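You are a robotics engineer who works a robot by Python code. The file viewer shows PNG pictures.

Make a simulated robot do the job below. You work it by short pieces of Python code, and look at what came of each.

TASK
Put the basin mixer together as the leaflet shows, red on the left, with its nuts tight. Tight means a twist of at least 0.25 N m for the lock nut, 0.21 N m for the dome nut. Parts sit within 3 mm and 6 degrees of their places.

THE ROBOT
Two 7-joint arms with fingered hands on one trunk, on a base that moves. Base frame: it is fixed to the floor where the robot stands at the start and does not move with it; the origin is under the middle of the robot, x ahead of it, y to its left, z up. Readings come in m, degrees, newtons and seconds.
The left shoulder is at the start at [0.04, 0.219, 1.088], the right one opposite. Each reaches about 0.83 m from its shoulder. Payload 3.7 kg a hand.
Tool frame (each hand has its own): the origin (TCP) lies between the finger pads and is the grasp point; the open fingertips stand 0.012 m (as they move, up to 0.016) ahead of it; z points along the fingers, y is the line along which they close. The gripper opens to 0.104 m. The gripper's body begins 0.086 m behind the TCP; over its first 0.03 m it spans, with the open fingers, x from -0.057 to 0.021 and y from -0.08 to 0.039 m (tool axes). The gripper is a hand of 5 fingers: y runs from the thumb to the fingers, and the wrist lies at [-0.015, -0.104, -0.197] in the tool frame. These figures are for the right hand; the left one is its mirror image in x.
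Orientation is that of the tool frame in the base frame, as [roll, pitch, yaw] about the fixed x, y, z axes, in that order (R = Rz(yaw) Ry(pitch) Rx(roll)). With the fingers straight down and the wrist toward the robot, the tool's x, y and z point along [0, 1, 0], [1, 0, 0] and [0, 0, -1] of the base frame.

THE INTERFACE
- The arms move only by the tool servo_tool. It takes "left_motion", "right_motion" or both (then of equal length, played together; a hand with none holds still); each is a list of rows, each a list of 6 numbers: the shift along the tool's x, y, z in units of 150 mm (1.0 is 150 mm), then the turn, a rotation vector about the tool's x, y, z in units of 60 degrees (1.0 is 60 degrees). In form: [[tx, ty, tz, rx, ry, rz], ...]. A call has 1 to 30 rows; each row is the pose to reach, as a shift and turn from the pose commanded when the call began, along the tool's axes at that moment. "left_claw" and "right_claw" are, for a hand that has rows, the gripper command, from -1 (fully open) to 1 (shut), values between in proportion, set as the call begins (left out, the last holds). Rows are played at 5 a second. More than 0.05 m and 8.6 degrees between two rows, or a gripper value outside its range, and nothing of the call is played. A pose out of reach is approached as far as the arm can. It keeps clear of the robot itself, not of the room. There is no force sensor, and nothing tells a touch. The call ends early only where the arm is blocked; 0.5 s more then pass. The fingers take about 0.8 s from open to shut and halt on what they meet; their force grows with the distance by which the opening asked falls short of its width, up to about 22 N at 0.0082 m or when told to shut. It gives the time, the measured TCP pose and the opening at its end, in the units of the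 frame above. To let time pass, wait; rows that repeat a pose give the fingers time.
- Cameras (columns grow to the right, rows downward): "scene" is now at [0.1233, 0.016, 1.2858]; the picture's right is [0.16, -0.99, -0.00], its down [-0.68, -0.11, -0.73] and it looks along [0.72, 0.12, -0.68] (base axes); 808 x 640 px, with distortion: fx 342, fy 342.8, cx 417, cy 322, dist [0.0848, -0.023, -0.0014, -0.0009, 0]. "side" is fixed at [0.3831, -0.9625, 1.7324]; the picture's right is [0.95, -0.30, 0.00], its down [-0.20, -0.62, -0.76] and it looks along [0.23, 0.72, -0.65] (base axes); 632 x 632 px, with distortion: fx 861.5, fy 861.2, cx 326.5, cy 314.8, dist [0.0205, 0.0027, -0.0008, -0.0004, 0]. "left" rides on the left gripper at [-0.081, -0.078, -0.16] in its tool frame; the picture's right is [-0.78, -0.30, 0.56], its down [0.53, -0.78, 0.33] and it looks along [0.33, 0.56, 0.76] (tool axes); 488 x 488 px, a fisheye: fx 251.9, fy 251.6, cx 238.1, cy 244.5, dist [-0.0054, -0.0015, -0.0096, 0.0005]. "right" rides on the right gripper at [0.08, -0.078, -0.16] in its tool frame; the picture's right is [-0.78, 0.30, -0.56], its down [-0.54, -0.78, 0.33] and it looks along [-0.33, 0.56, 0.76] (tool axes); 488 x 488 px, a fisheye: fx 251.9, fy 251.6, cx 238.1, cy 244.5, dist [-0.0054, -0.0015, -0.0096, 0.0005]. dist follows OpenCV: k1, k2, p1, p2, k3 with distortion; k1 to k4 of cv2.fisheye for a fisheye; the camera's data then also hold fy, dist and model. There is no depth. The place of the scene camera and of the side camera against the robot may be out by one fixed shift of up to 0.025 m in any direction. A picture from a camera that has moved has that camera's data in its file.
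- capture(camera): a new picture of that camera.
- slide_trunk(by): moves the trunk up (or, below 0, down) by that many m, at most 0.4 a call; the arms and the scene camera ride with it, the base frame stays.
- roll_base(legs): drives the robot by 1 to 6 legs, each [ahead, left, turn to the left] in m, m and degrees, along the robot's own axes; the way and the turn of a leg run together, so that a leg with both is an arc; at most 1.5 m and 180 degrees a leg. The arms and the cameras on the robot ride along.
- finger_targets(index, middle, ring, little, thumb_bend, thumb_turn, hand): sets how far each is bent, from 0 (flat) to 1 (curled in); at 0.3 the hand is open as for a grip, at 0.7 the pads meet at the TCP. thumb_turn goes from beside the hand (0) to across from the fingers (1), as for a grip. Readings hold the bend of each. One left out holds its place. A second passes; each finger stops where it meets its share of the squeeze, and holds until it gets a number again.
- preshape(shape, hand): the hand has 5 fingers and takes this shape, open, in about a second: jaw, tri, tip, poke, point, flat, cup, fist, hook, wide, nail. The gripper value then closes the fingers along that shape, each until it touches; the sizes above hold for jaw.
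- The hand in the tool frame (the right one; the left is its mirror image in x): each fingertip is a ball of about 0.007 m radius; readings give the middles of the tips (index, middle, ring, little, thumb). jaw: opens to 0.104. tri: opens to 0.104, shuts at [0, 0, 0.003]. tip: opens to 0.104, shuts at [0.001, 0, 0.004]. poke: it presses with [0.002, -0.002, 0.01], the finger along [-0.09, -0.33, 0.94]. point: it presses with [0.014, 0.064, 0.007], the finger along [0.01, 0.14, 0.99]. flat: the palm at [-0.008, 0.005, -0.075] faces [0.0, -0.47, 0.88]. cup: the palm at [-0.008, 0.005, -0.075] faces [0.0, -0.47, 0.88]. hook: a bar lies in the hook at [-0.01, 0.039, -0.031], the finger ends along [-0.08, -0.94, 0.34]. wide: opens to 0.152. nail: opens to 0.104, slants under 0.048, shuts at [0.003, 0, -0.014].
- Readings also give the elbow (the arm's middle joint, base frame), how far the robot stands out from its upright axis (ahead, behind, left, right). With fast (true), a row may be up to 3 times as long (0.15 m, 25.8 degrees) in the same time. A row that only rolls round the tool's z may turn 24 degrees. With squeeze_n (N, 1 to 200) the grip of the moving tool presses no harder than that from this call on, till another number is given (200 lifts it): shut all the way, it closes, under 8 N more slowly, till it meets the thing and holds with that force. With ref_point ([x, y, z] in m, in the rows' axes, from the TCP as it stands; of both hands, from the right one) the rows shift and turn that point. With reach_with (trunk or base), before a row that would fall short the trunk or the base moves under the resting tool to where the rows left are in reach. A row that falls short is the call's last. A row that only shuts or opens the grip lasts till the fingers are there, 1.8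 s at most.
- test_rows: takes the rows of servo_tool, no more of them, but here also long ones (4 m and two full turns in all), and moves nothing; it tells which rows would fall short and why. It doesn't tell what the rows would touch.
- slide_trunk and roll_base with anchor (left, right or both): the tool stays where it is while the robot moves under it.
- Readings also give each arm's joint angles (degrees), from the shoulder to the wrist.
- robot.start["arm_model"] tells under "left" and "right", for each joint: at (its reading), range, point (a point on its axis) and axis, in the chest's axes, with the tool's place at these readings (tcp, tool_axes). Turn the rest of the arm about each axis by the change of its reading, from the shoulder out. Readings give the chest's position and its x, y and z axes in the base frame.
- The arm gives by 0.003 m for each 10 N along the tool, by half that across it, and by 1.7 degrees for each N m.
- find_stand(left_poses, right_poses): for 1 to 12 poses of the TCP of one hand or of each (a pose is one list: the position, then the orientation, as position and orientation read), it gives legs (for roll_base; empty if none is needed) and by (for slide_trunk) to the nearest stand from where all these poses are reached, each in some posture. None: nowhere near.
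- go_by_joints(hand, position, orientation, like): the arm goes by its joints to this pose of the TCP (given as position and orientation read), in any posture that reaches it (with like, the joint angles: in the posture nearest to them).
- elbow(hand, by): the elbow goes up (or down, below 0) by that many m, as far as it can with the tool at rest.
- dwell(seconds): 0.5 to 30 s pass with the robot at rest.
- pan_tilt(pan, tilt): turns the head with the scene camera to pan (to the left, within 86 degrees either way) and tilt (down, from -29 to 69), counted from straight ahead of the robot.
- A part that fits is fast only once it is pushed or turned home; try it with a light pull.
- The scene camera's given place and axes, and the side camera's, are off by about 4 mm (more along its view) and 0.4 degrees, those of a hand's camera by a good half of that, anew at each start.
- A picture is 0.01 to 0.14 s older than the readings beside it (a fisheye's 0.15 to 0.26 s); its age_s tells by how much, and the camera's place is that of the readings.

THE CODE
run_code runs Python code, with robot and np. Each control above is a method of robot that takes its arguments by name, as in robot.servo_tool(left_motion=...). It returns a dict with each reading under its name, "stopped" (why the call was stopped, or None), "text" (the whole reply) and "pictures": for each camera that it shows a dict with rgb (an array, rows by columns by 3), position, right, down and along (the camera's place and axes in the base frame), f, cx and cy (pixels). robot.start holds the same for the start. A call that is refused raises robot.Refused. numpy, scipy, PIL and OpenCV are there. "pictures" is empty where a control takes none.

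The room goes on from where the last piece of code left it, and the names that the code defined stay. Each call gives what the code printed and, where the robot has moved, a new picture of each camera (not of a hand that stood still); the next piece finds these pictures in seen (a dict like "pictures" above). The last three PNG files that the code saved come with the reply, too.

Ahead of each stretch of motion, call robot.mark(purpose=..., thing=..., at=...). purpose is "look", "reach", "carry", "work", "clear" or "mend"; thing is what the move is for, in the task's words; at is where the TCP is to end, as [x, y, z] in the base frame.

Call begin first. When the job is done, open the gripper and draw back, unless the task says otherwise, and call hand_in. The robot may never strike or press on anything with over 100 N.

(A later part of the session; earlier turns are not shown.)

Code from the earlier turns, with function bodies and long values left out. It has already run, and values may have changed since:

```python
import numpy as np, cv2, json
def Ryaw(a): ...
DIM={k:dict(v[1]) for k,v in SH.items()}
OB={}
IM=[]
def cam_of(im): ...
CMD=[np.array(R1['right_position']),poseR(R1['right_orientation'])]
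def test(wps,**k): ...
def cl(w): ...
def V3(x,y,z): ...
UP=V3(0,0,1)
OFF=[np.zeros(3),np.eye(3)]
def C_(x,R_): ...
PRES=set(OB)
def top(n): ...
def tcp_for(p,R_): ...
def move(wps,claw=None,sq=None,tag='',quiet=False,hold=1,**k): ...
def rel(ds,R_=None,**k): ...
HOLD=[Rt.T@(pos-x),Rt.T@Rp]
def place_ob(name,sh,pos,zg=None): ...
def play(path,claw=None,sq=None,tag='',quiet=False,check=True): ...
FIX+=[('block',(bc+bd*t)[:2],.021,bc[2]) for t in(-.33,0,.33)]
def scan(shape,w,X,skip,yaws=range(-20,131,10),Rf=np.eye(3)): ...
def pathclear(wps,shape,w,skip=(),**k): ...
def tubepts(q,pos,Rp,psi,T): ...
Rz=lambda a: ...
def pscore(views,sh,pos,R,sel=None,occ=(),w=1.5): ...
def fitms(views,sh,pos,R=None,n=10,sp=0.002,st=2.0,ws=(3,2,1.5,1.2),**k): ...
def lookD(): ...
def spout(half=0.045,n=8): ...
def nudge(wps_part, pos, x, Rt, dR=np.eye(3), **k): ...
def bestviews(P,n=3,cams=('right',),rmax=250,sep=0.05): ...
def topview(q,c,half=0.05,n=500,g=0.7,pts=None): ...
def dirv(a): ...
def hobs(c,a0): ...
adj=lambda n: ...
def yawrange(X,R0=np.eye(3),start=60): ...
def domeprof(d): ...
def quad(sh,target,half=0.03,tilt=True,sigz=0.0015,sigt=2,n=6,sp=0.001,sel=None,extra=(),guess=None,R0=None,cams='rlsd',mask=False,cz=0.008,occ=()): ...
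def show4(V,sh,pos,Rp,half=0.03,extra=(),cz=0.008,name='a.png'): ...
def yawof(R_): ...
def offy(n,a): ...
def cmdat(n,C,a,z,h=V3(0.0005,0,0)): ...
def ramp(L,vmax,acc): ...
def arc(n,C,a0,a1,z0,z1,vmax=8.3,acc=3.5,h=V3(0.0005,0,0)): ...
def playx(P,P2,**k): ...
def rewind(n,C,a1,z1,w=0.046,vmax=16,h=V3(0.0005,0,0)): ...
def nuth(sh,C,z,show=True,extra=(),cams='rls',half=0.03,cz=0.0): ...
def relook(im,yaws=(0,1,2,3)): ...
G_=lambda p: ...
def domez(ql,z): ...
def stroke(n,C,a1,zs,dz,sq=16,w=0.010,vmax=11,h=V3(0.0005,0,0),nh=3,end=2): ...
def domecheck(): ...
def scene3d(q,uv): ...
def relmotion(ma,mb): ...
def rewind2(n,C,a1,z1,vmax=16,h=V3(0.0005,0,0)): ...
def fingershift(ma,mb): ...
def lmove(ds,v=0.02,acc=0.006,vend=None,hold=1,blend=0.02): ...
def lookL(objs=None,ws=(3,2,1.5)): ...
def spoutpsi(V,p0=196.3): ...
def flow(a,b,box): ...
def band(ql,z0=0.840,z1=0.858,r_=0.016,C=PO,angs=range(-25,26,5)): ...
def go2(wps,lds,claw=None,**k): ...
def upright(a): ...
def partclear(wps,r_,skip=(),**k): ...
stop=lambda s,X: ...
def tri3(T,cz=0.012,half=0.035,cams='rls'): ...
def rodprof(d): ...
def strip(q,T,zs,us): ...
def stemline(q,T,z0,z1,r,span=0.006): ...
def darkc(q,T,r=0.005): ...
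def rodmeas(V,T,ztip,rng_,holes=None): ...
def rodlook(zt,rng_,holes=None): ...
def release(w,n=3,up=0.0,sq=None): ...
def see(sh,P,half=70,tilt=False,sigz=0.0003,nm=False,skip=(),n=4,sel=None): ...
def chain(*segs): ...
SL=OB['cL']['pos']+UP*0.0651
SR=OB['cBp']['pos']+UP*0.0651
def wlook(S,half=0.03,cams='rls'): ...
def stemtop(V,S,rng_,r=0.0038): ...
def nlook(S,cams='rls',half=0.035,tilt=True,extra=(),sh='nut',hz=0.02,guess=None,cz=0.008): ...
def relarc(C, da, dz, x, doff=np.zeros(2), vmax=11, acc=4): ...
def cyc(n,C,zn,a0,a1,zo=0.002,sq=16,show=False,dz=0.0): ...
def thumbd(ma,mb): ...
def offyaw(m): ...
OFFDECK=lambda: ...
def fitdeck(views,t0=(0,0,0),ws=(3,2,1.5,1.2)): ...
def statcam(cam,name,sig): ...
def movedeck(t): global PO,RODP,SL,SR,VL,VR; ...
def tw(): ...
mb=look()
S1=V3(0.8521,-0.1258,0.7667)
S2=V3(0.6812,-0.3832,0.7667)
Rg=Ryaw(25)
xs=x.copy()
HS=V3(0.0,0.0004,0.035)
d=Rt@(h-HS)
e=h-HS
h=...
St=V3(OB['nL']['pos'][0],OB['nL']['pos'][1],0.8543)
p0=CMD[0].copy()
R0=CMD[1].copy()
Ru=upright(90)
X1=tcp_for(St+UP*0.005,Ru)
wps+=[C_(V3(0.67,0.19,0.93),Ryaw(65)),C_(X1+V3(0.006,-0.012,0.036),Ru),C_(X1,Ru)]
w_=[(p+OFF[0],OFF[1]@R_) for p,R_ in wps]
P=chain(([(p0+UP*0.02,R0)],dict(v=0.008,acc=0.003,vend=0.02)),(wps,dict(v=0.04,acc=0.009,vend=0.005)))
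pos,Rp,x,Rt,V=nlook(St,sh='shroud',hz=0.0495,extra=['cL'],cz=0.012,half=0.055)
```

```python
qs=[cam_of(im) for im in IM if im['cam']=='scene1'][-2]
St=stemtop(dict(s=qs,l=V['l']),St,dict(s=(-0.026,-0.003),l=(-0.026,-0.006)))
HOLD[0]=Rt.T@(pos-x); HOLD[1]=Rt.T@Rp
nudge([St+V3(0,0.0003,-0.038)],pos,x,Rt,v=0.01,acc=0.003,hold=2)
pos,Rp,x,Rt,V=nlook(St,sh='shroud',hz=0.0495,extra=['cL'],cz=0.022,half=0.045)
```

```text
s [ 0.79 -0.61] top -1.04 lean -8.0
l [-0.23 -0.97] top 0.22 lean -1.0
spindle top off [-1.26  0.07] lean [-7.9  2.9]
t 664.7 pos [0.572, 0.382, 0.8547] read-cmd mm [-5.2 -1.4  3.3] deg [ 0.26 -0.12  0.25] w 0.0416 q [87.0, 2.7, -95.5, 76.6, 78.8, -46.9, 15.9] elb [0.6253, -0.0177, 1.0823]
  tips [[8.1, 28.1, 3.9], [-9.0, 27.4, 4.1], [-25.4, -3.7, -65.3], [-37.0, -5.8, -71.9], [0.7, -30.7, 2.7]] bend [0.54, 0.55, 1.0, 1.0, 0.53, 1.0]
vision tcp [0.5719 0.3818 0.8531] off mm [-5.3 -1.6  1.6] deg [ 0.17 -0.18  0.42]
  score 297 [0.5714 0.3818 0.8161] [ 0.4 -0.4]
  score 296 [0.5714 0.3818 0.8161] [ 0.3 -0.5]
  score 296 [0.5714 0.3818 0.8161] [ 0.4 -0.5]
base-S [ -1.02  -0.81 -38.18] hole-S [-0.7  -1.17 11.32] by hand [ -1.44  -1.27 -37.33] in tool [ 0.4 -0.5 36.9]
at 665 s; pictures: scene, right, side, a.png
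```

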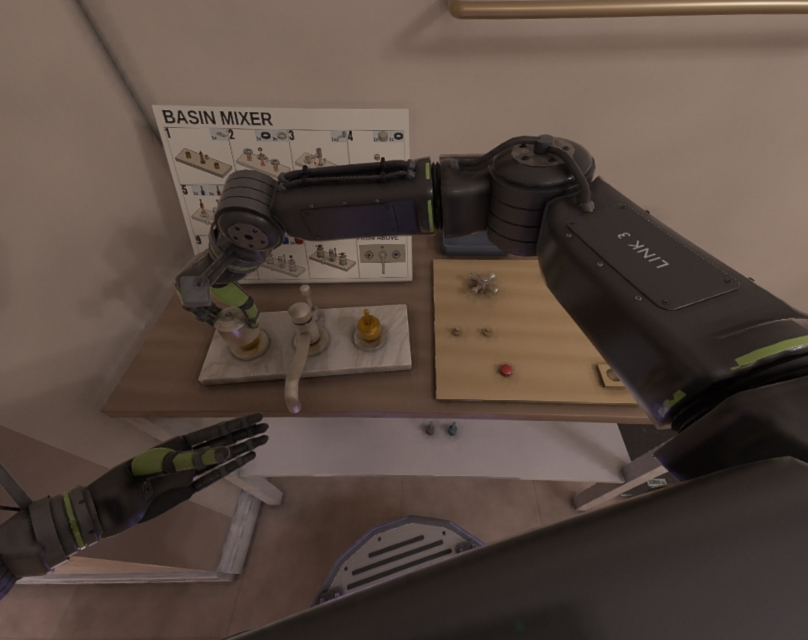

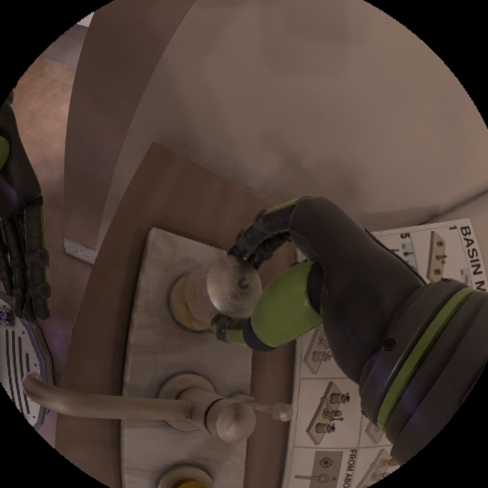

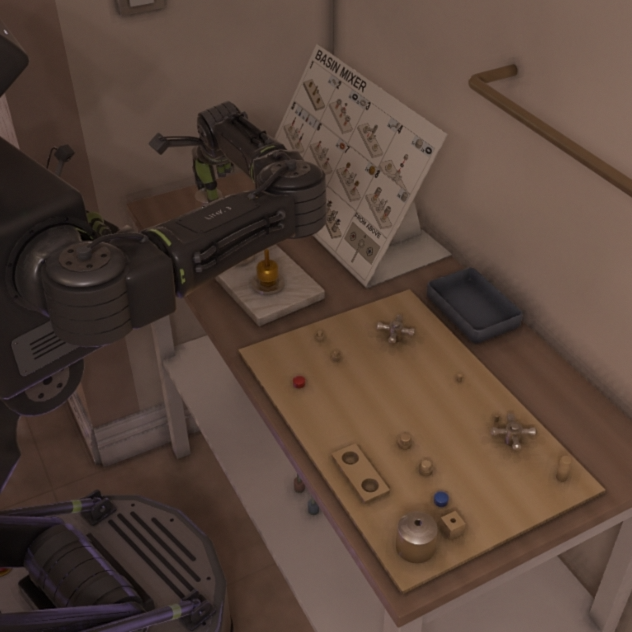

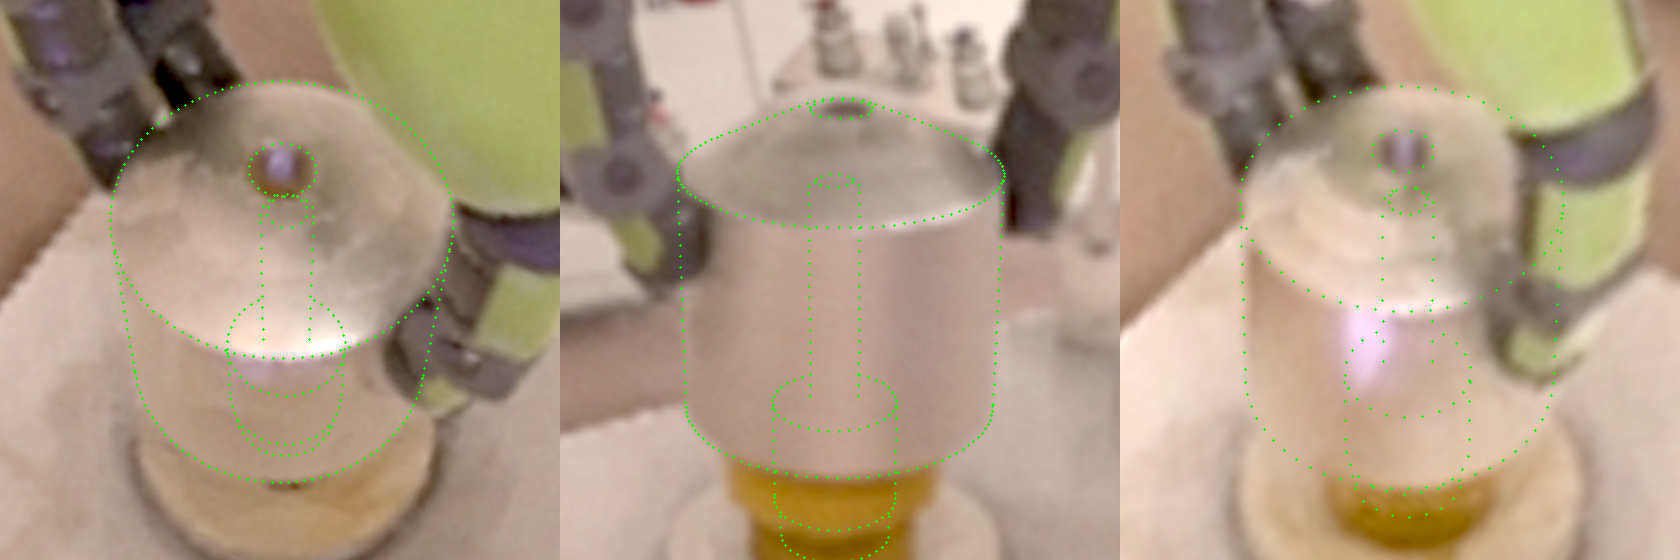

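```python
St=V3(0.5735,0.3822,0.8543)
HOLD[0]=Rt.T@(pos-x); HOLD[1]=Rt.T@Rp
rel([V3(0.0016,0.0005,0.0)],v=0.001,acc=0.0006,hold=1)
pos,Rp,x,Rt,V=nlook(St,sh='shroud',hz=0.046,extra=['cL'],cz=0.022,half=0.045)
e=(pos+Rp[:,2]*0.046-St)*V3(1,1,0)
if np.linalg.norm(e)<0.0012:
    rel([-e*0.7-UP*0.002,-e*0.7-UP*0.015],v=0.003,acc=0.0012,blend=0.001,hold=2)
    pos,Rp,x,Rt,V=nlook(St,sh='shroud',hz=0.046,extra=['cL'],cz=0.022,half=0.045)
```

```text
t 665.7 pos [0.5749, 0.3825, 0.8551] read-cmd mm [-3.9 -1.4  3.7] deg [ 0.26 -0.12  0.15] w 0.0416 q [87.0, 2.6, -95.3, 76.2, 79.1, -47.0, 15.3] elb [0.6233, -0.0165, 1.0865]
  tips [[8.1, 28.1, 3.9], [-9.0, 27.4, 4.1], [-25.4, -3.7, -65.3], [-37.0, -5.8, -71.9], [0.7, -30.7, 2.7]] bend [0.54, 0.55, 1.0, 1.0, 0.53, 1.0]
vision tcp [0.574  0.3824 0.8531] off mm [-4.8 -1.5  1.6] deg [ 0.09 -0.13  0.4 ]
  score 294 [0.5735 0.3822 0.8164] [ 0.3 -0.2]
  score 294 [0.5734 0.3822 0.8164] [ 0.4 -0.2]
  score 294 [0.5735 0.3821 0.8164] [ 0.3 -0.2]
base-S [ -0.02  -0.05 -37.89] hole-S [ 0.21 -0.2   8.11] by hand [ -0.03   0.1  -38.18] in tool [ 0.4 -0.6 36.7]
t 667.8 pos [0.5733, 0.383, 0.84] read-cmd mm [-5.4 -1.1  3.6] deg [ 0.26 -0.22  0.25] w 0.0414 q [86.9, 2.3, -97.3, 75.8, 79.3, -45.1, 15.7] elb [0.6212, -0.0141, 1.0766]
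  tips [[8.1, 28.1, 3.9], [-9.0, 27.4, 4.1], [-25.4, -3.7, -65.3], [-37.0, -5.8, -71.9], [0.7, -30.3, 3.1]] bend [0.54, 0.55, 1.0, 1.0, 0.53, 1.0]
vision tcp [0.5737 0.3825 0.8384] off mm [-5.  -1.5  2. ] deg [ 0.09 -0.07  0.46]
  score 279 [0.5727 0.3825 0.8017] [ 0.3 -0.2]
  score 279 [0.5726 0.3825 0.8017] [ 0.3 -0.2]
  score 279 [0.5727 0.3825 0.8017] [ 0.2 -0.2]
base-S [ -0.85   0.25 -52.62] hole-S [-0.64  0.12 -6.62] by hand [ -0.38   0.27 -52.79] in tool [ 0.9 -0.5 36.8]
at 668 s; pictures: scene, right, side, a.png
```

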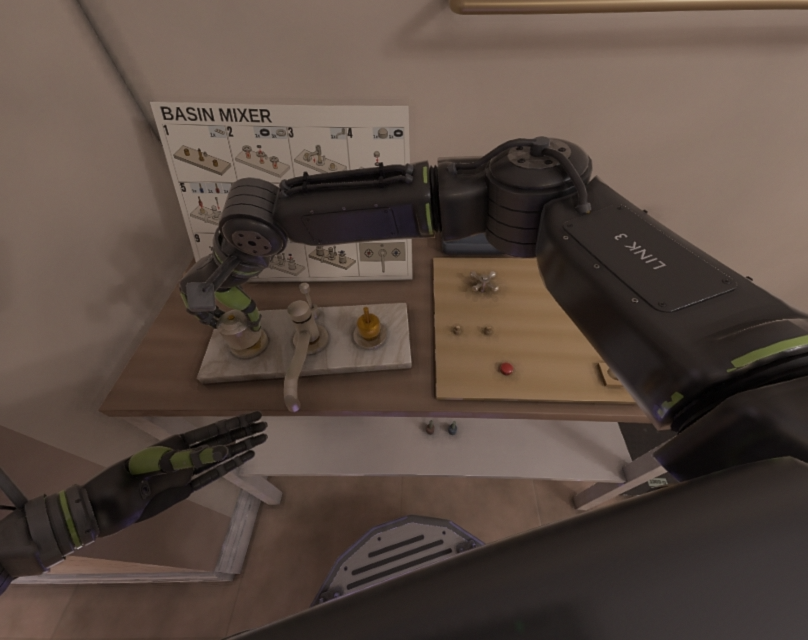

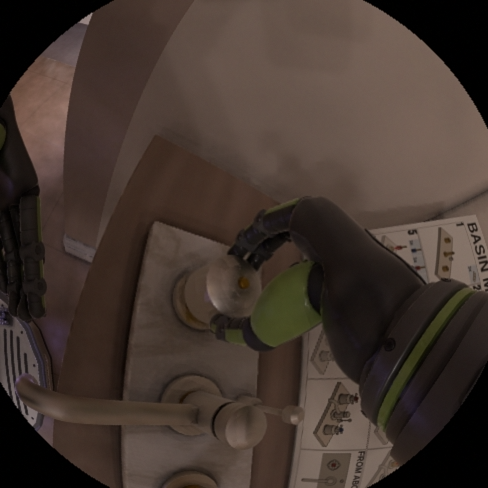

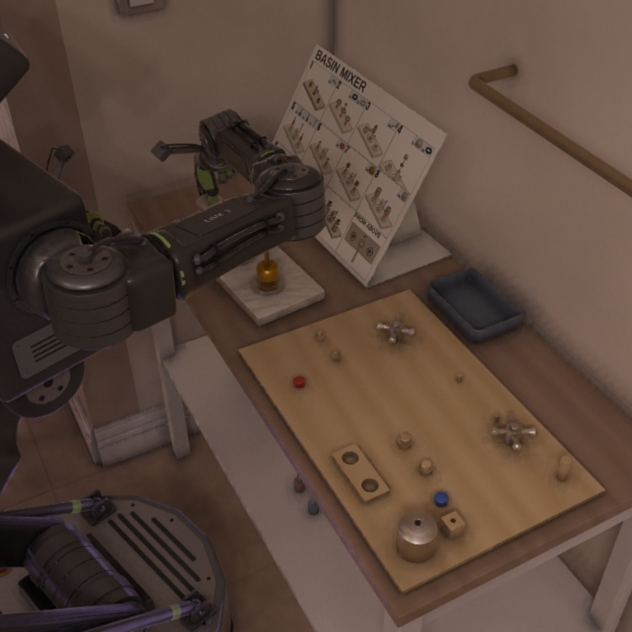

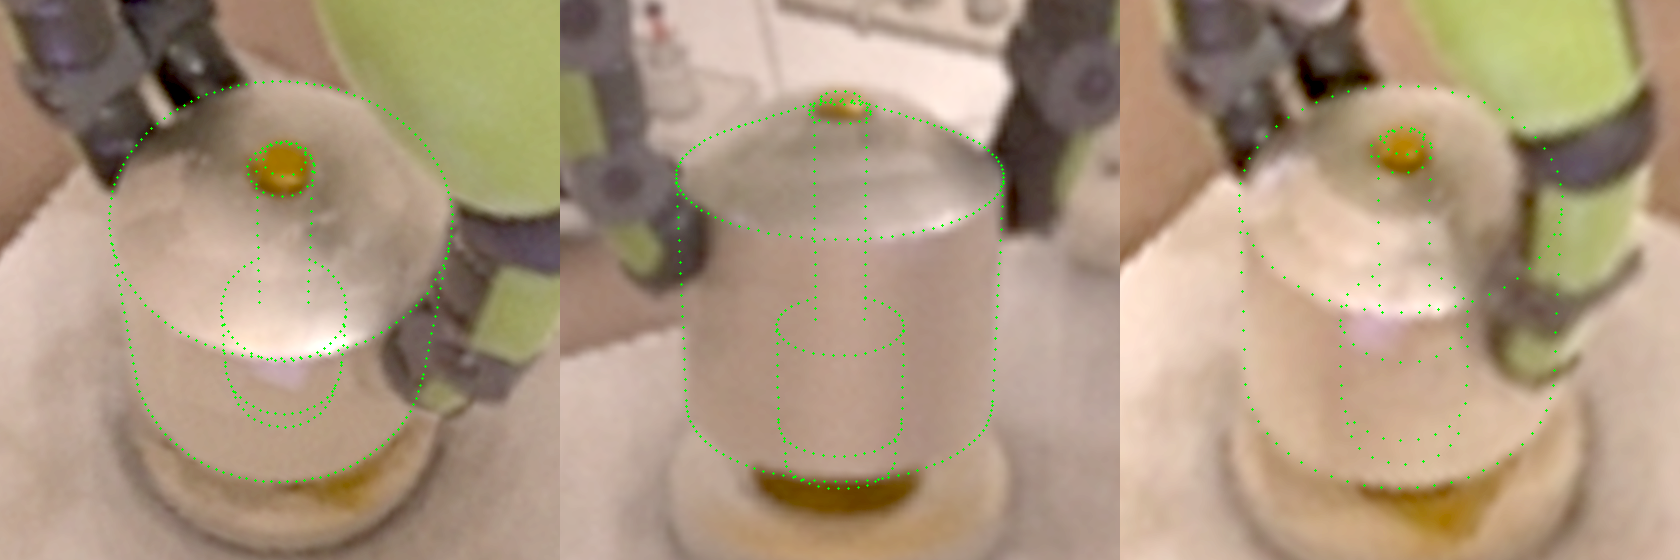

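```python
HOLD[0]=Rt.T@(pos-x); HOLD[1]=Rt.T@Rp
rel([V3(0.0008,0,-0.0168)],v=0.005,acc=0.002,hold=2)
pos,Rp,x,Rt,V=nlook(top('fL'),sh='shroud',hz=0.046,extra=['cL','fL'],cz=0.027,half=0.048)
```

```text
t 669.5 pos [0.5745, 0.3835, 0.8234] read-cmd mm [-5.  -0.6  3.8] deg [ 0.16 -0.02  0.35] w 0.0423 q [85.1, 2.1, -97.9, 74.8, 78.3, -44.0, 15.1] elb [0.6244, -0.017, 1.0693]
  tips [[8.1, 28.1, 3.9], [-9.0, 27.4, 4.1], [-25.4, -3.7, -65.3], [-37.0, -5.8, -71.9], [0.1, -30.8, 2.8]] bend [0.54, 0.55, 1.0, 1.0, 0.54, 1.0]
vision tcp [0.5748 0.382  0.8223] off mm [-4.7 -2.   2.7] deg [ 0.07 -0.03  0.43]
  score 243 [0.5737 0.3818 0.786 ] [0.7 0.2]
  score 243 [0.5737 0.3818 0.786 ] [0.7 0.3]
  score 243 [0.5737 0.3818 0.786 ] [0.7 0.2]
base-S [-0.32 -0.62 -0.18] hole-S [ 0.27 -0.44 45.82] by hand [-0.35 -0.47 -0.61] in tool [ 0.9 -0.6 36.3]
at 670 s; pictures: scene, right, side, a.png
```

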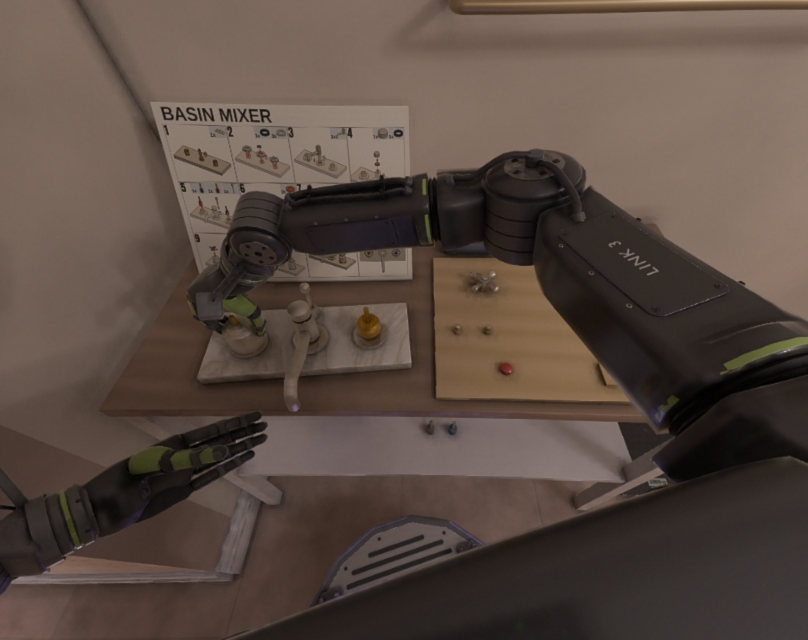

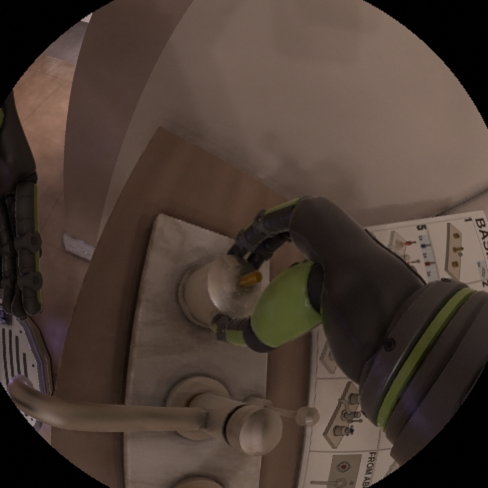

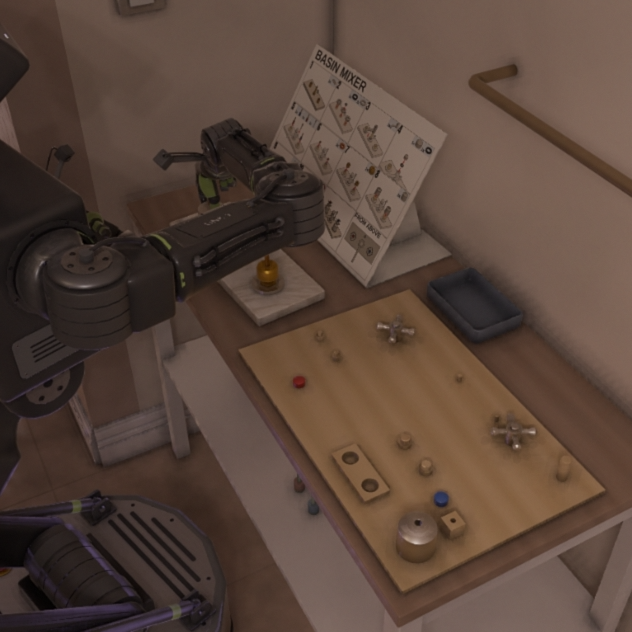

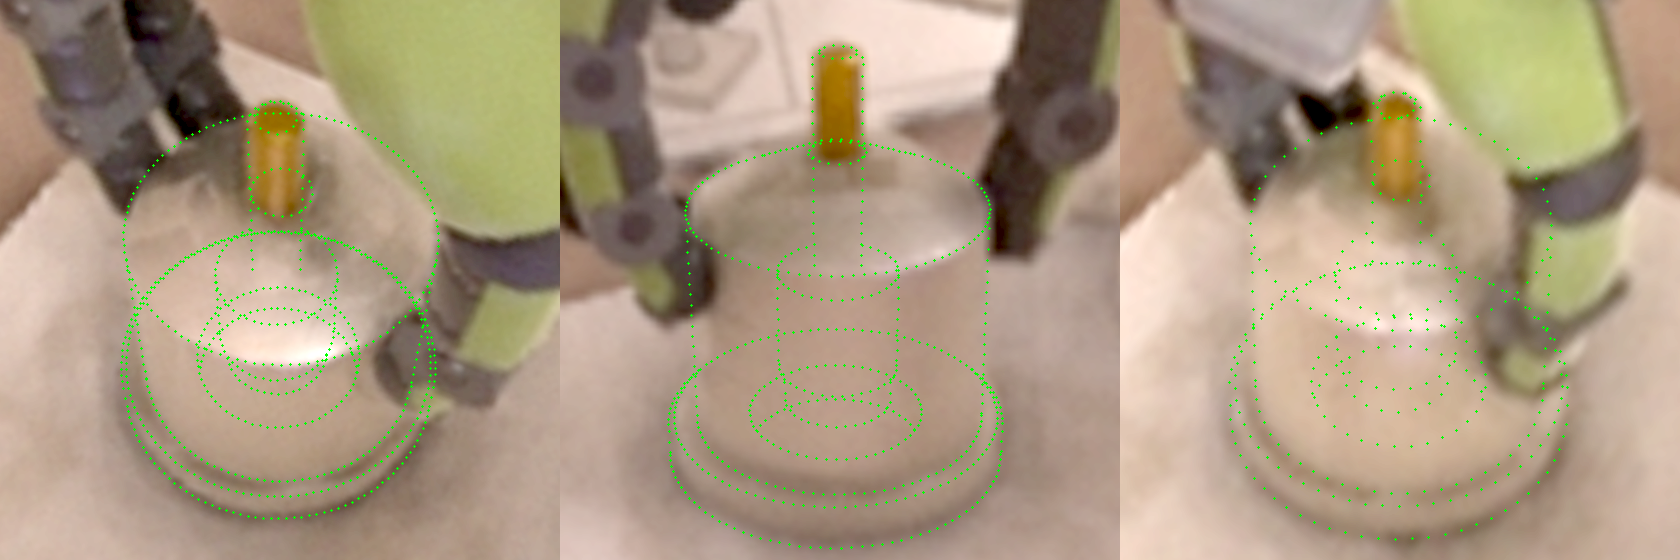

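```python
place_ob('shL','shroud',[0.5739,0.3821,0.7862]); PRES.discard('nL'); ONDECK=[n for n in OB if n in PRES and OB[n]['pos'][1]>0.1]
FIX.append(('pegS1',S1[:2].copy(),0.004,0.78))
robot.mark(purpose='clear',thing='first shroud',at=(x+UP*0.08).tolist())
Rg=Ryaw(78); xs=x.copy(); OFF[0]=V3(-0.0047,-0.0015,0.0015)
wps=[C_(xs+V3(0,0,0.085),Ryaw(90)),C_(V3(0.64,0.12,0.91),Ryaw(85))]
OFF[0]=V3(0.001,-0.002,0.001); OFF[1]=Rz(0.45)
wps+=[C_(S2+V3(-0.005,0.04,0.125),Rg),C_(S2+UP*0.062,Rg)]
pathclear([(p+OFF[0],OFF[1]@R_) for p,R_ in wps],'tri',0.066,skip=('cL','shL','vL','sh2'))
test(wps)
release(0.066,n=2,up=0.001)
robot.mark(purpose='reach',thing='second shroud',at=(S2+UP*0.035).tolist())
move(wps,hold=2,blend=0.035)
pos,x,Rt,h,m0=see('shroud',S2,half=85)
```

```text
path clearance (25.2, 'domeP') at [0.5906 0.3387 0.9063] 14 110
25 rows: every row is in reach
right fingertips at the last pose, as now bent (base frame): [[0.678, -0.352, 0.825], [0.695, -0.357, 0.825], [0.704, -0.391, 0.894], [0.715, -0.395, 0.9], [0.674, -0.412, 0.826]]
t 677.1 pos [0.6796, -0.382, 0.8294] read-cmd mm [-0.6 -0.8  1.7] deg [-0.02 -0.1   0.55] w 0.0664 q [94.3, 113.7, -103.9, 89.2, 125.7, -73.0, -84.1] elb [0.3854, -0.4816, 1.078]
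  tips [[10.1, 40.2, 3.6], [-8.6, 39.5, 3.6], [-24.8, -6.8, -55.7], [-35.1, -7.6, -62.2], [0.6, -41.6, 3.2]] bend [0.44, 0.45, 0.95, 0.96, 0.45, 0.99]
vision tcp [ 0.6808 -0.3864  0.8296] off mm [ 0.6 -5.2  1.9] deg [-0.06 -0.14  0.54]
  score 117 [ 0.6814 -0.383   0.7666] [0. 0.]
  score 117 [ 0.6814 -0.383   0.7666] [0. 0.]
  score 117 [ 0.6814 -0.383   0.7665] [0. 0.]
in tool [ 0.3  3.4 63. ]
at 677 s; pictures: scene, right, side, a.png
```

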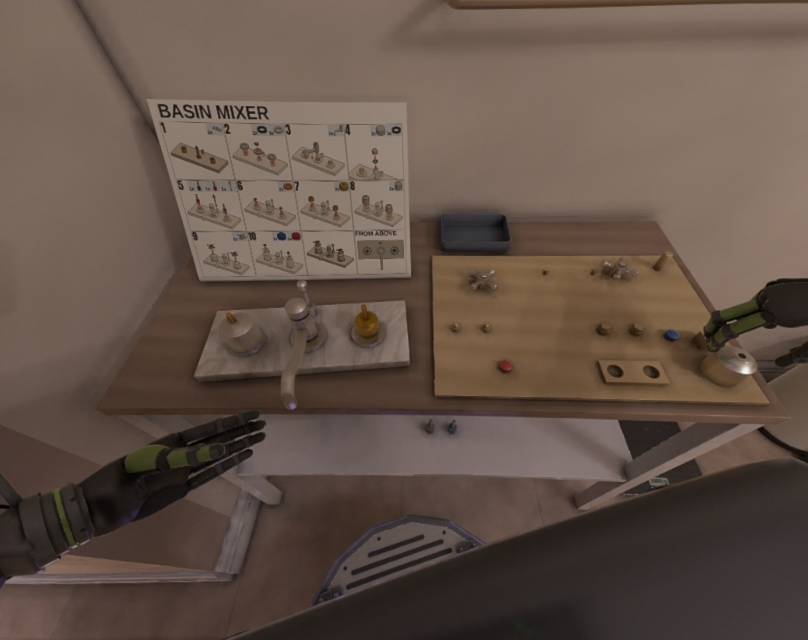

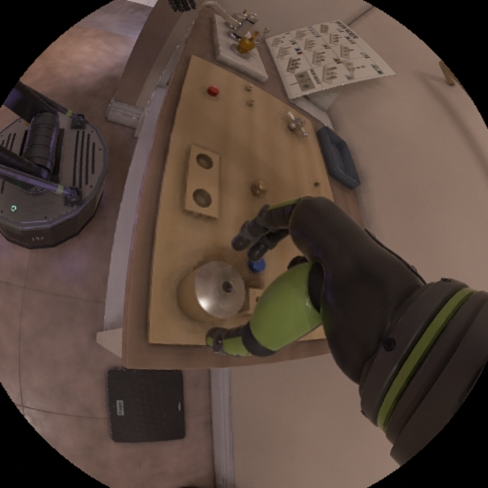

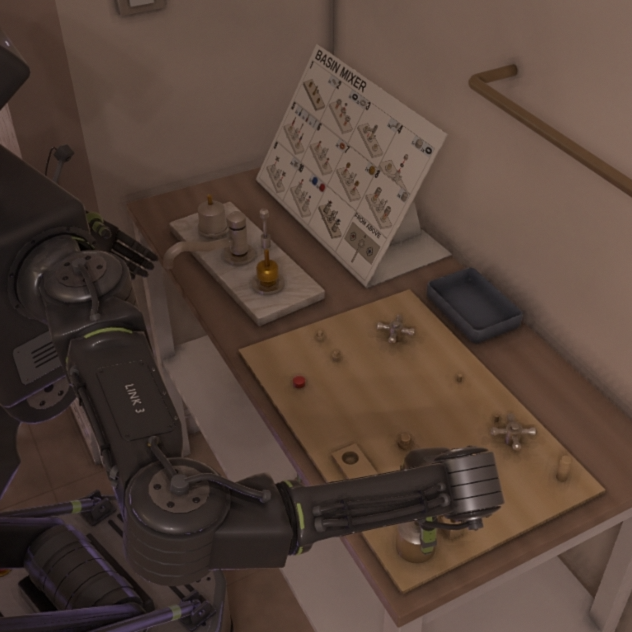

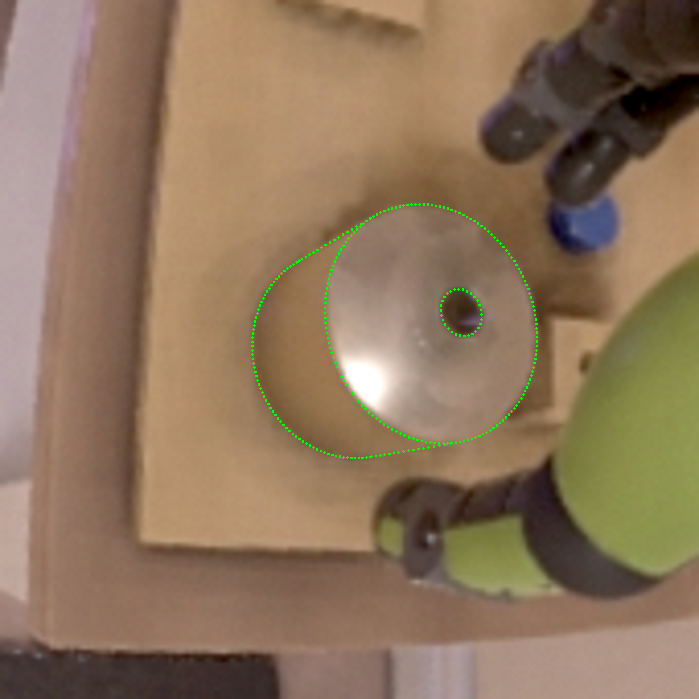

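```python
HS=V3(0.0,0.0,0.036)
d=Rt@(h-HS); d[1]-=0.002; print(d)
rel([d*V3(1,1,0.3),d],v=0.008,acc=0.003,blend=0.004,hold=2)
pos,x,Rt,h,m0=see('shroud',S2,half=85)
e=h-HS
if np.abs(e[:2]).max()<0.0025 and abs(e[2])<0.003:
    play([(CMD[0]+Rt@(e*V3(.6,.6,0)),CMD[1])]*4,claw=cl(0.034),sq=10)
    pos,x,Rt,h,m0=see('shroud',S2,tilt=True,sigz=0.0005,nm=False,half=85)
```

```text
[ 0.0005  0.0014 -0.027 ]
t 678.8 pos [0.682, -0.3806, 0.8034] read-cmd mm [ 1.3 -0.8  2.7] deg [-0.02 -0.1   0.55] w 0.0664 q [94.6, 112.3, -109.2, 87.9, 127.2, -68.8, -87.2] elb [0.3901, -0.481, 1.0798]
  tips [[10.1, 40.2, 3.6], [-8.6, 39.5, 3.6], [-24.8, -6.8, -55.7], [-35.1, -7.6, -62.2], [0.6, -41.6, 3.2]] bend [0.44, 0.45, 0.95, 0.96, 0.45, 0.99]
vision tcp [ 0.6826 -0.3816  0.8022] off mm [ 1.9 -1.7  1.5] deg [-0.08 -0.11  0.54]
  score 110 [ 0.6812 -0.3831  0.7667] [0. 0.]
  score 110 [ 0.6812 -0.3831  0.7667] [0. 0.]
  score 110 [ 0.6812 -0.3831  0.7666] [0. 0.]
in tool [ 1.2 -1.8 35.5]
t 680.1 pos [0.6797, -0.3828, 0.8027] read-cmd mm [-0.1 -2.   2. ] deg [-0.02 -0.1   0.45] w 0.0422 q [94.5, 112.6, -109.3, 87.9, 127.2, -68.8, -87.5] elb [0.3899, -0.4794, 1.0778]
  tips [[8.9, 27.2, 4.1], [-9.4, 26.8, 4.5], [-24.7, -7.1, -59.9], [-34.7, -8.1, -65.7], [-0.2, -29.8, 3.4]] bend [0.53, 0.55, 0.98, 1.0, 0.54, 1.0]
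vision tcp [ 0.6815 -0.3835  0.8006] off mm [ 1.7 -2.7 -0.1] deg [-0.08 -0.04  0.54]
  score 88 [ 0.6804 -0.3836  0.7665] [1.1 1. ]
  score 88 [ 0.6804 -0.3836  0.7665] [1.1 1. ]
  score 88 [ 0.6804 -0.3836  0.7665] [1. 1.]
in tool [ 1.1 -0.3 34.1]
at 680 s; pictures: scene, right, side, a.png
```

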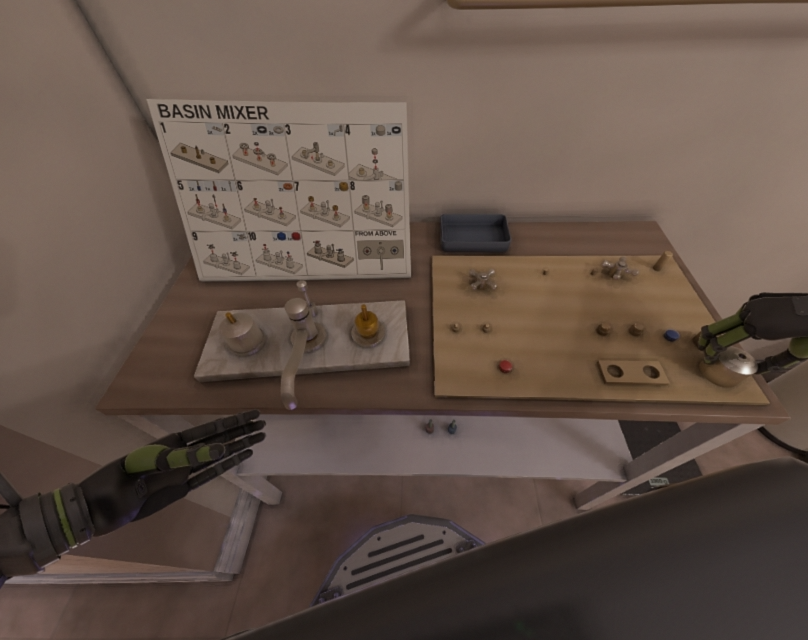

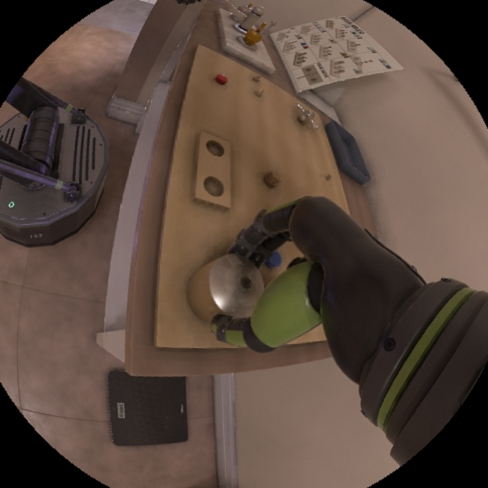

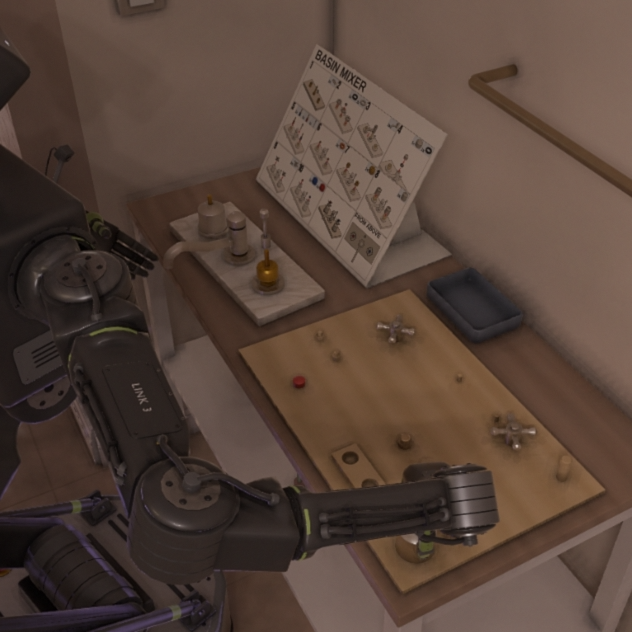

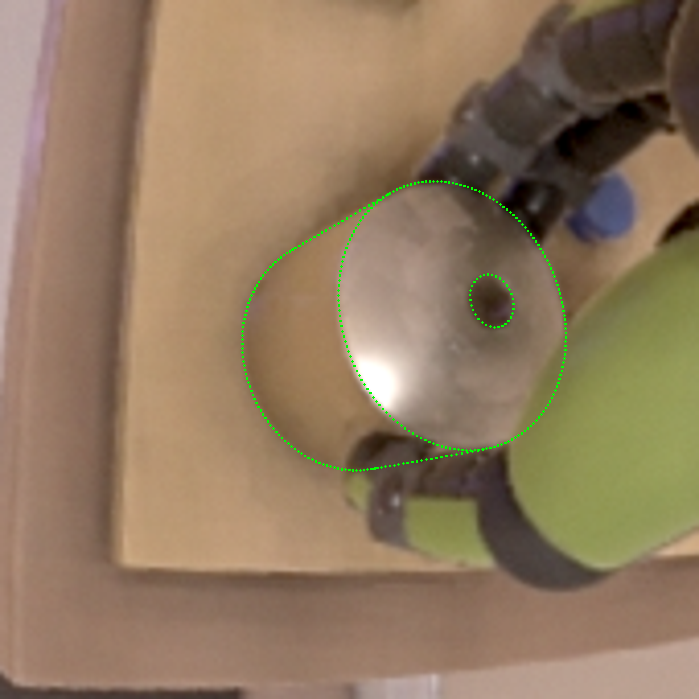

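```python
HOLD[0]=V3(0.0006,-0.0003,0.035); HOLD[1]=Rt.T.copy()
PRES.discard('sh2')
St=V3(OB['nR']['pos'][0],OB['nR']['pos'][1],0.8543); print(St,SR)
qL=cam_of(lookL()); St=stemtop(dict(r=cam_of(mb),l=qL),St,dict(r=(-0.024,-0.006),l=(-0.026,-0.003))); print(St)
```

```text
[0.6315 0.1865 0.8543] [0.6315 0.1864 0.8543]
r [-0.28 -0.96] top -0.28 lean -2.2
l [-0.65 -0.76] top -0.30 lean -0.4
spindle top off [0.19 0.23] lean [-3.1  3.2]
[0.6317 0.1868 0.8543]
at 680 s; pictures: none, as the robot has not moved
```

```python
St=V3(0.6316,0.1867,0.8543)
robot.mark(purpose='carry',thing='second shroud',at=[St[0],St[1],0.822])
p0=CMD[0].copy(); R0=CMD[1].copy()
wps=[C_(x+V3(0,0,0.085),Ryaw(78))]
OFF[0]=V3(-0.0034,-0.0005,0.0015); OFF[1]=Rz(0.5)
Ru=upright(72); X1=tcp_for(St-UP*0.024,Ru)
wps+=[C_(X1+V3(0.003,-0.03,0.065),Ru),C_(X1+UP*0.032,Ru),C_(X1,Ru)]
w_=[(p+OFF[0],OFF[1]@R_) for p,R_ in wps]; pathclear(w_,'tri',0.048); partclear(w_[:-1],0.026)
P=chain(([(p0+UP*0.02,R0)],dict(v=0.008,acc=0.003,vend=0.02)),(wps,dict(v=0.04,acc=0.009,vend=0.003,blend=0.03)))
print([(np.linalg.norm((p-P[-1][0])[:2])*1e3).round(1).item() for p,_ in P[-9:]],[((p-P[-1][0])[2]*1e3).round(1).item() for p,_ in P[-9:]])
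play(P+P[-1:]*2)
pos,Rp,x,Rt,V=nlook(St,sh='shroud',hz=0.046,extra=['cBp'],cz=0.018,half=0.05)
```

```text
path clearance (20.1, 'cBp') at [0.6356 0.1873 0.8638] 86 87
part clearance (8.0, 'cBp')
[52.8, 31.4, 15.7, 5.9, 1.0, 0.0, 0.0, 0.0, 0.0] [62.9, 59.4, 49.1, 36.3, 24.1, 13.8, 6.3, 1.7, 0.0]
t 687.7 pos [0.6322, 0.1866, 0.8668] read-cmd mm [-3.4 -0.7  3. ] deg [0.02 0.16 0.5 ] w 0.0417 q [84.2, 38.3, -90.1, 113.7, 63.0, -57.4, 37.4] elb [0.6581, -0.2063, 1.0749]
  tips [[9.0, 29.3, 4.5], [-9.4, 28.4, 2.9], [-25.1, -4.6, -66.8], [-37.7, -5.5, -70.6], [-1.3, -29.9, 2.7]] bend [0.53, 0.54, 1.0, 1.0, 0.55, 1.0]
vision tcp [0.6326 0.1857 0.8654] off mm [-3.1 -1.7  1.6] deg [-0.04  0.22  0.56]
  score 274 [0.632  0.1859 0.8303] [0.9 0.8]
  score 274 [0.632  0.1859 0.8303] [0.9 0.8]
  score 274 [0.632  0.1859 0.8303] [0.9 0.8]
base-S [  0.36  -0.81 -23.99] hole-S [ 1.11 -0.16 21.99] by hand [  0.2   -1.22 -23.91] in tool [ 0.6  0.1 35.1]
at 688 s; pictures: scene, right, side, a.png
```

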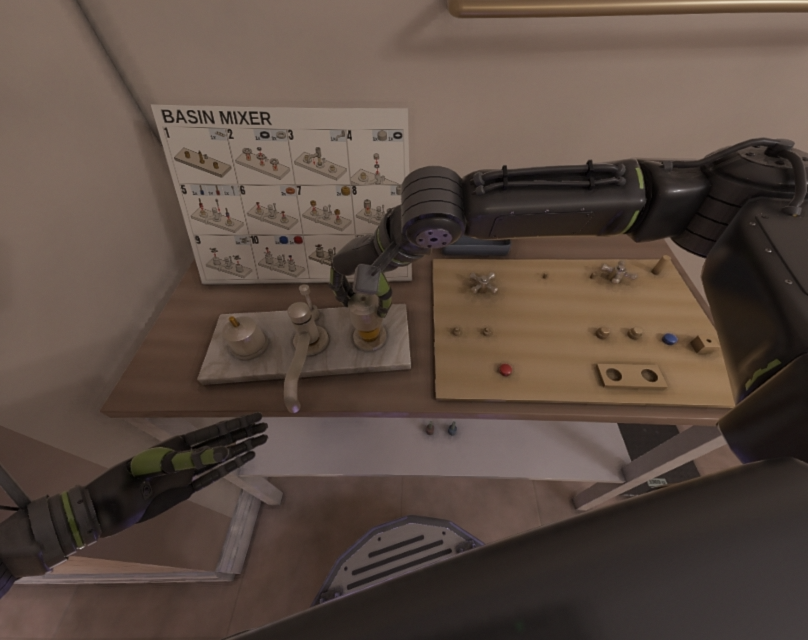

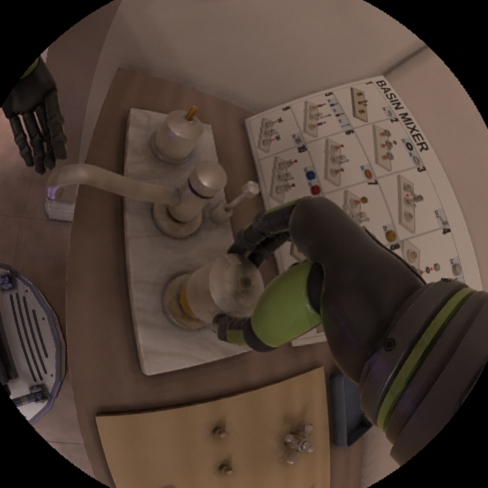

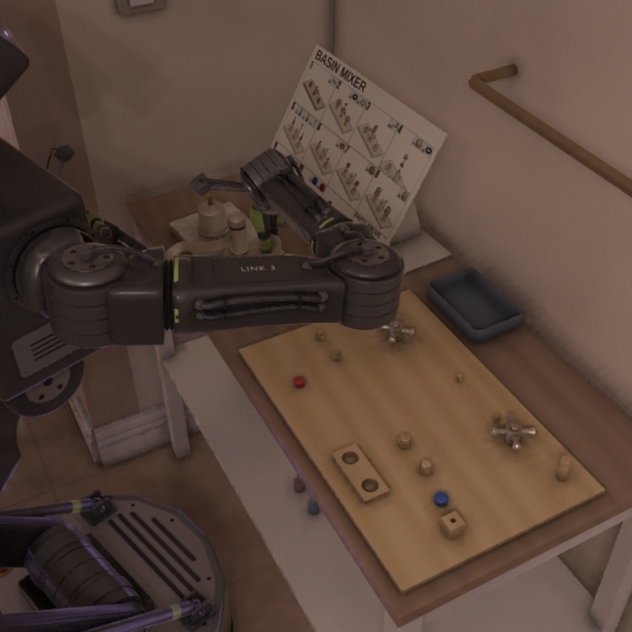

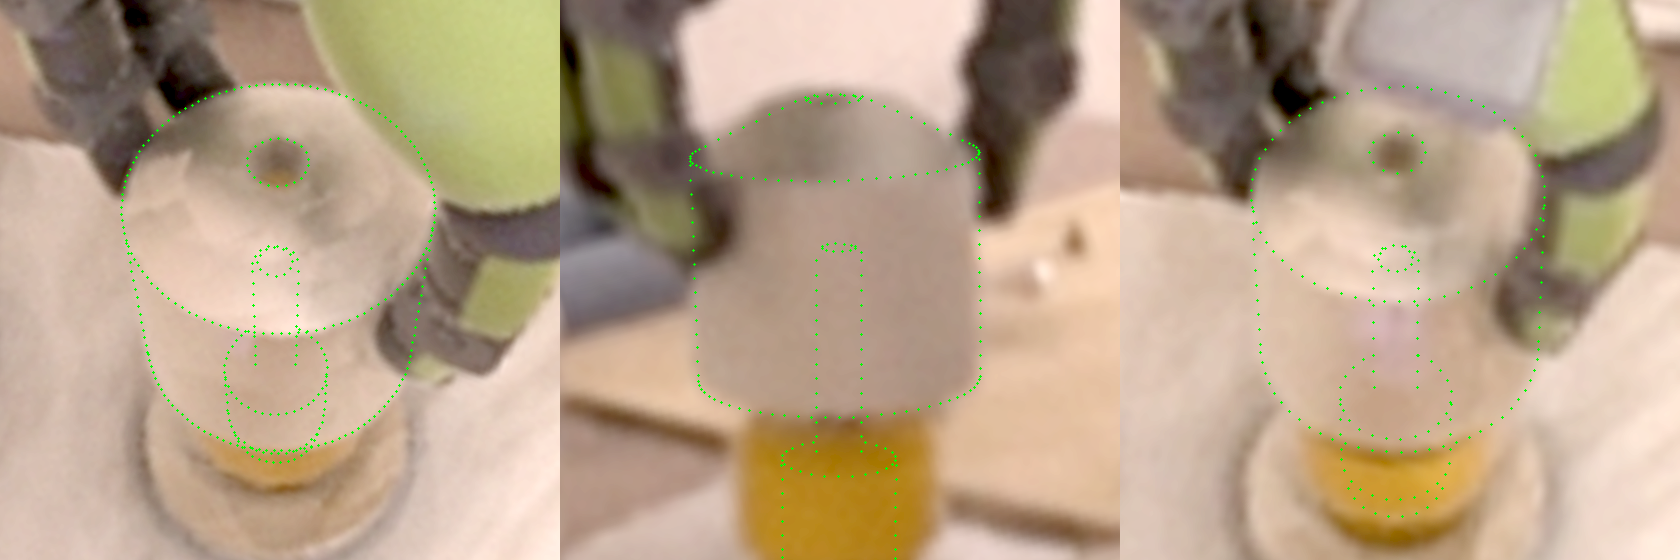

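```python
HOLD[0]=Rt.T@(pos-x); HOLD[1]=Rt.T@Rp
rel([V3(-0.0007,0.0,-0.014)],v=0.005,acc=0.002,hold=2)
pos,Rp,x,Rt,V=nlook(St,sh='shroud',hz=0.046,extra=['cBp'],cz=0.022,half=0.045)
e=(pos+Rp[:,2]*0.046-St)*V3(1,1,0)
if np.linalg.norm(e)<0.0012:
    rel([-e*0.7-UP*0.002,-e*0.7-UP*0.015],v=0.003,acc=0.0012,blend=0.001,hold=2)
    pos,Rp,x,Rt,V=nlook(St,sh='shroud',hz=0.046,extra=['cBp'],cz=0.022,half=0.045)
```

```text
t 689.2 pos [0.6316, 0.1868, 0.8528] read-cmd mm [-3.3 -0.5  3. ] deg [0.02 0.16 0.5 ] w 0.0404 q [82.5, 38.1, -90.8, 113.5, 60.9, -56.5, 37.9] elb [0.6584, -0.2057, 1.0717]
  tips [[8.0, 28.1, 4.0], [-9.1, 27.2, 4.5], [-25.1, -4.6, -66.8], [-37.7, -5.5, -70.6], [-0.7, -29.6, 2.6]] bend [0.53, 0.54, 1.0, 1.0, 0.55, 1.0]
vision tcp [0.6319 0.1857 0.8516] off mm [-3.  -1.6  1.8] deg [-0.03  0.2   0.53]
  score 263 [0.6305 0.1855 0.8164] [1.4 0.9]
  score 263 [0.6305 0.1855 0.8164] [1.4 0.9]
  score 263 [0.6305 0.1855 0.8164] [1.4 0.9]
base-S [ -1.06  -1.19 -37.85] hole-S [ 0.04 -0.51  8.13] by hand [ -0.28  -0.75 -37.82] in tool [ 1.2 -0.5 35.1]
t 691.3 pos [0.6323, 0.187, 0.8365] read-cmd mm [-2.6 -0.7  1.7] deg [0.02 0.16 0.5 ] w 0.0404 q [80.7, 37.8, -91.4, 112.7, 58.8, -55.3, 38.1] elb [0.6581, -0.2044, 1.0574]
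  tips [[8.0, 28.1, 4.0], [-9.1, 27.2, 4.5], [-25.1, -4.6, -66.8], [-37.7, -5.5, -70.6], [-0.7, -29.6, 2.6]] bend [0.53, 0.54, 1.0, 1.0, 0.55, 1.0]
vision tcp [0.6318 0.1865 0.8362] off mm [-3.1 -1.2  1.4] deg [0.02 0.19 0.51]
  score 263 [0.6305 0.1862 0.8011] [1.4 0.9]
  score 263 [0.6305 0.1863 0.8011] [1.4 0.8]
  score 263 [0.6305 0.1862 0.8011] [1.4 0.9]
base-S [ -1.12  -0.48 -53.19] hole-S [ 0.01  0.25 -7.21] by hand [ -0.39   0.12 -53.16] in tool [ 1.1 -0.7 35.1]
at 691 s; pictures: scene, right, side, a.png
```

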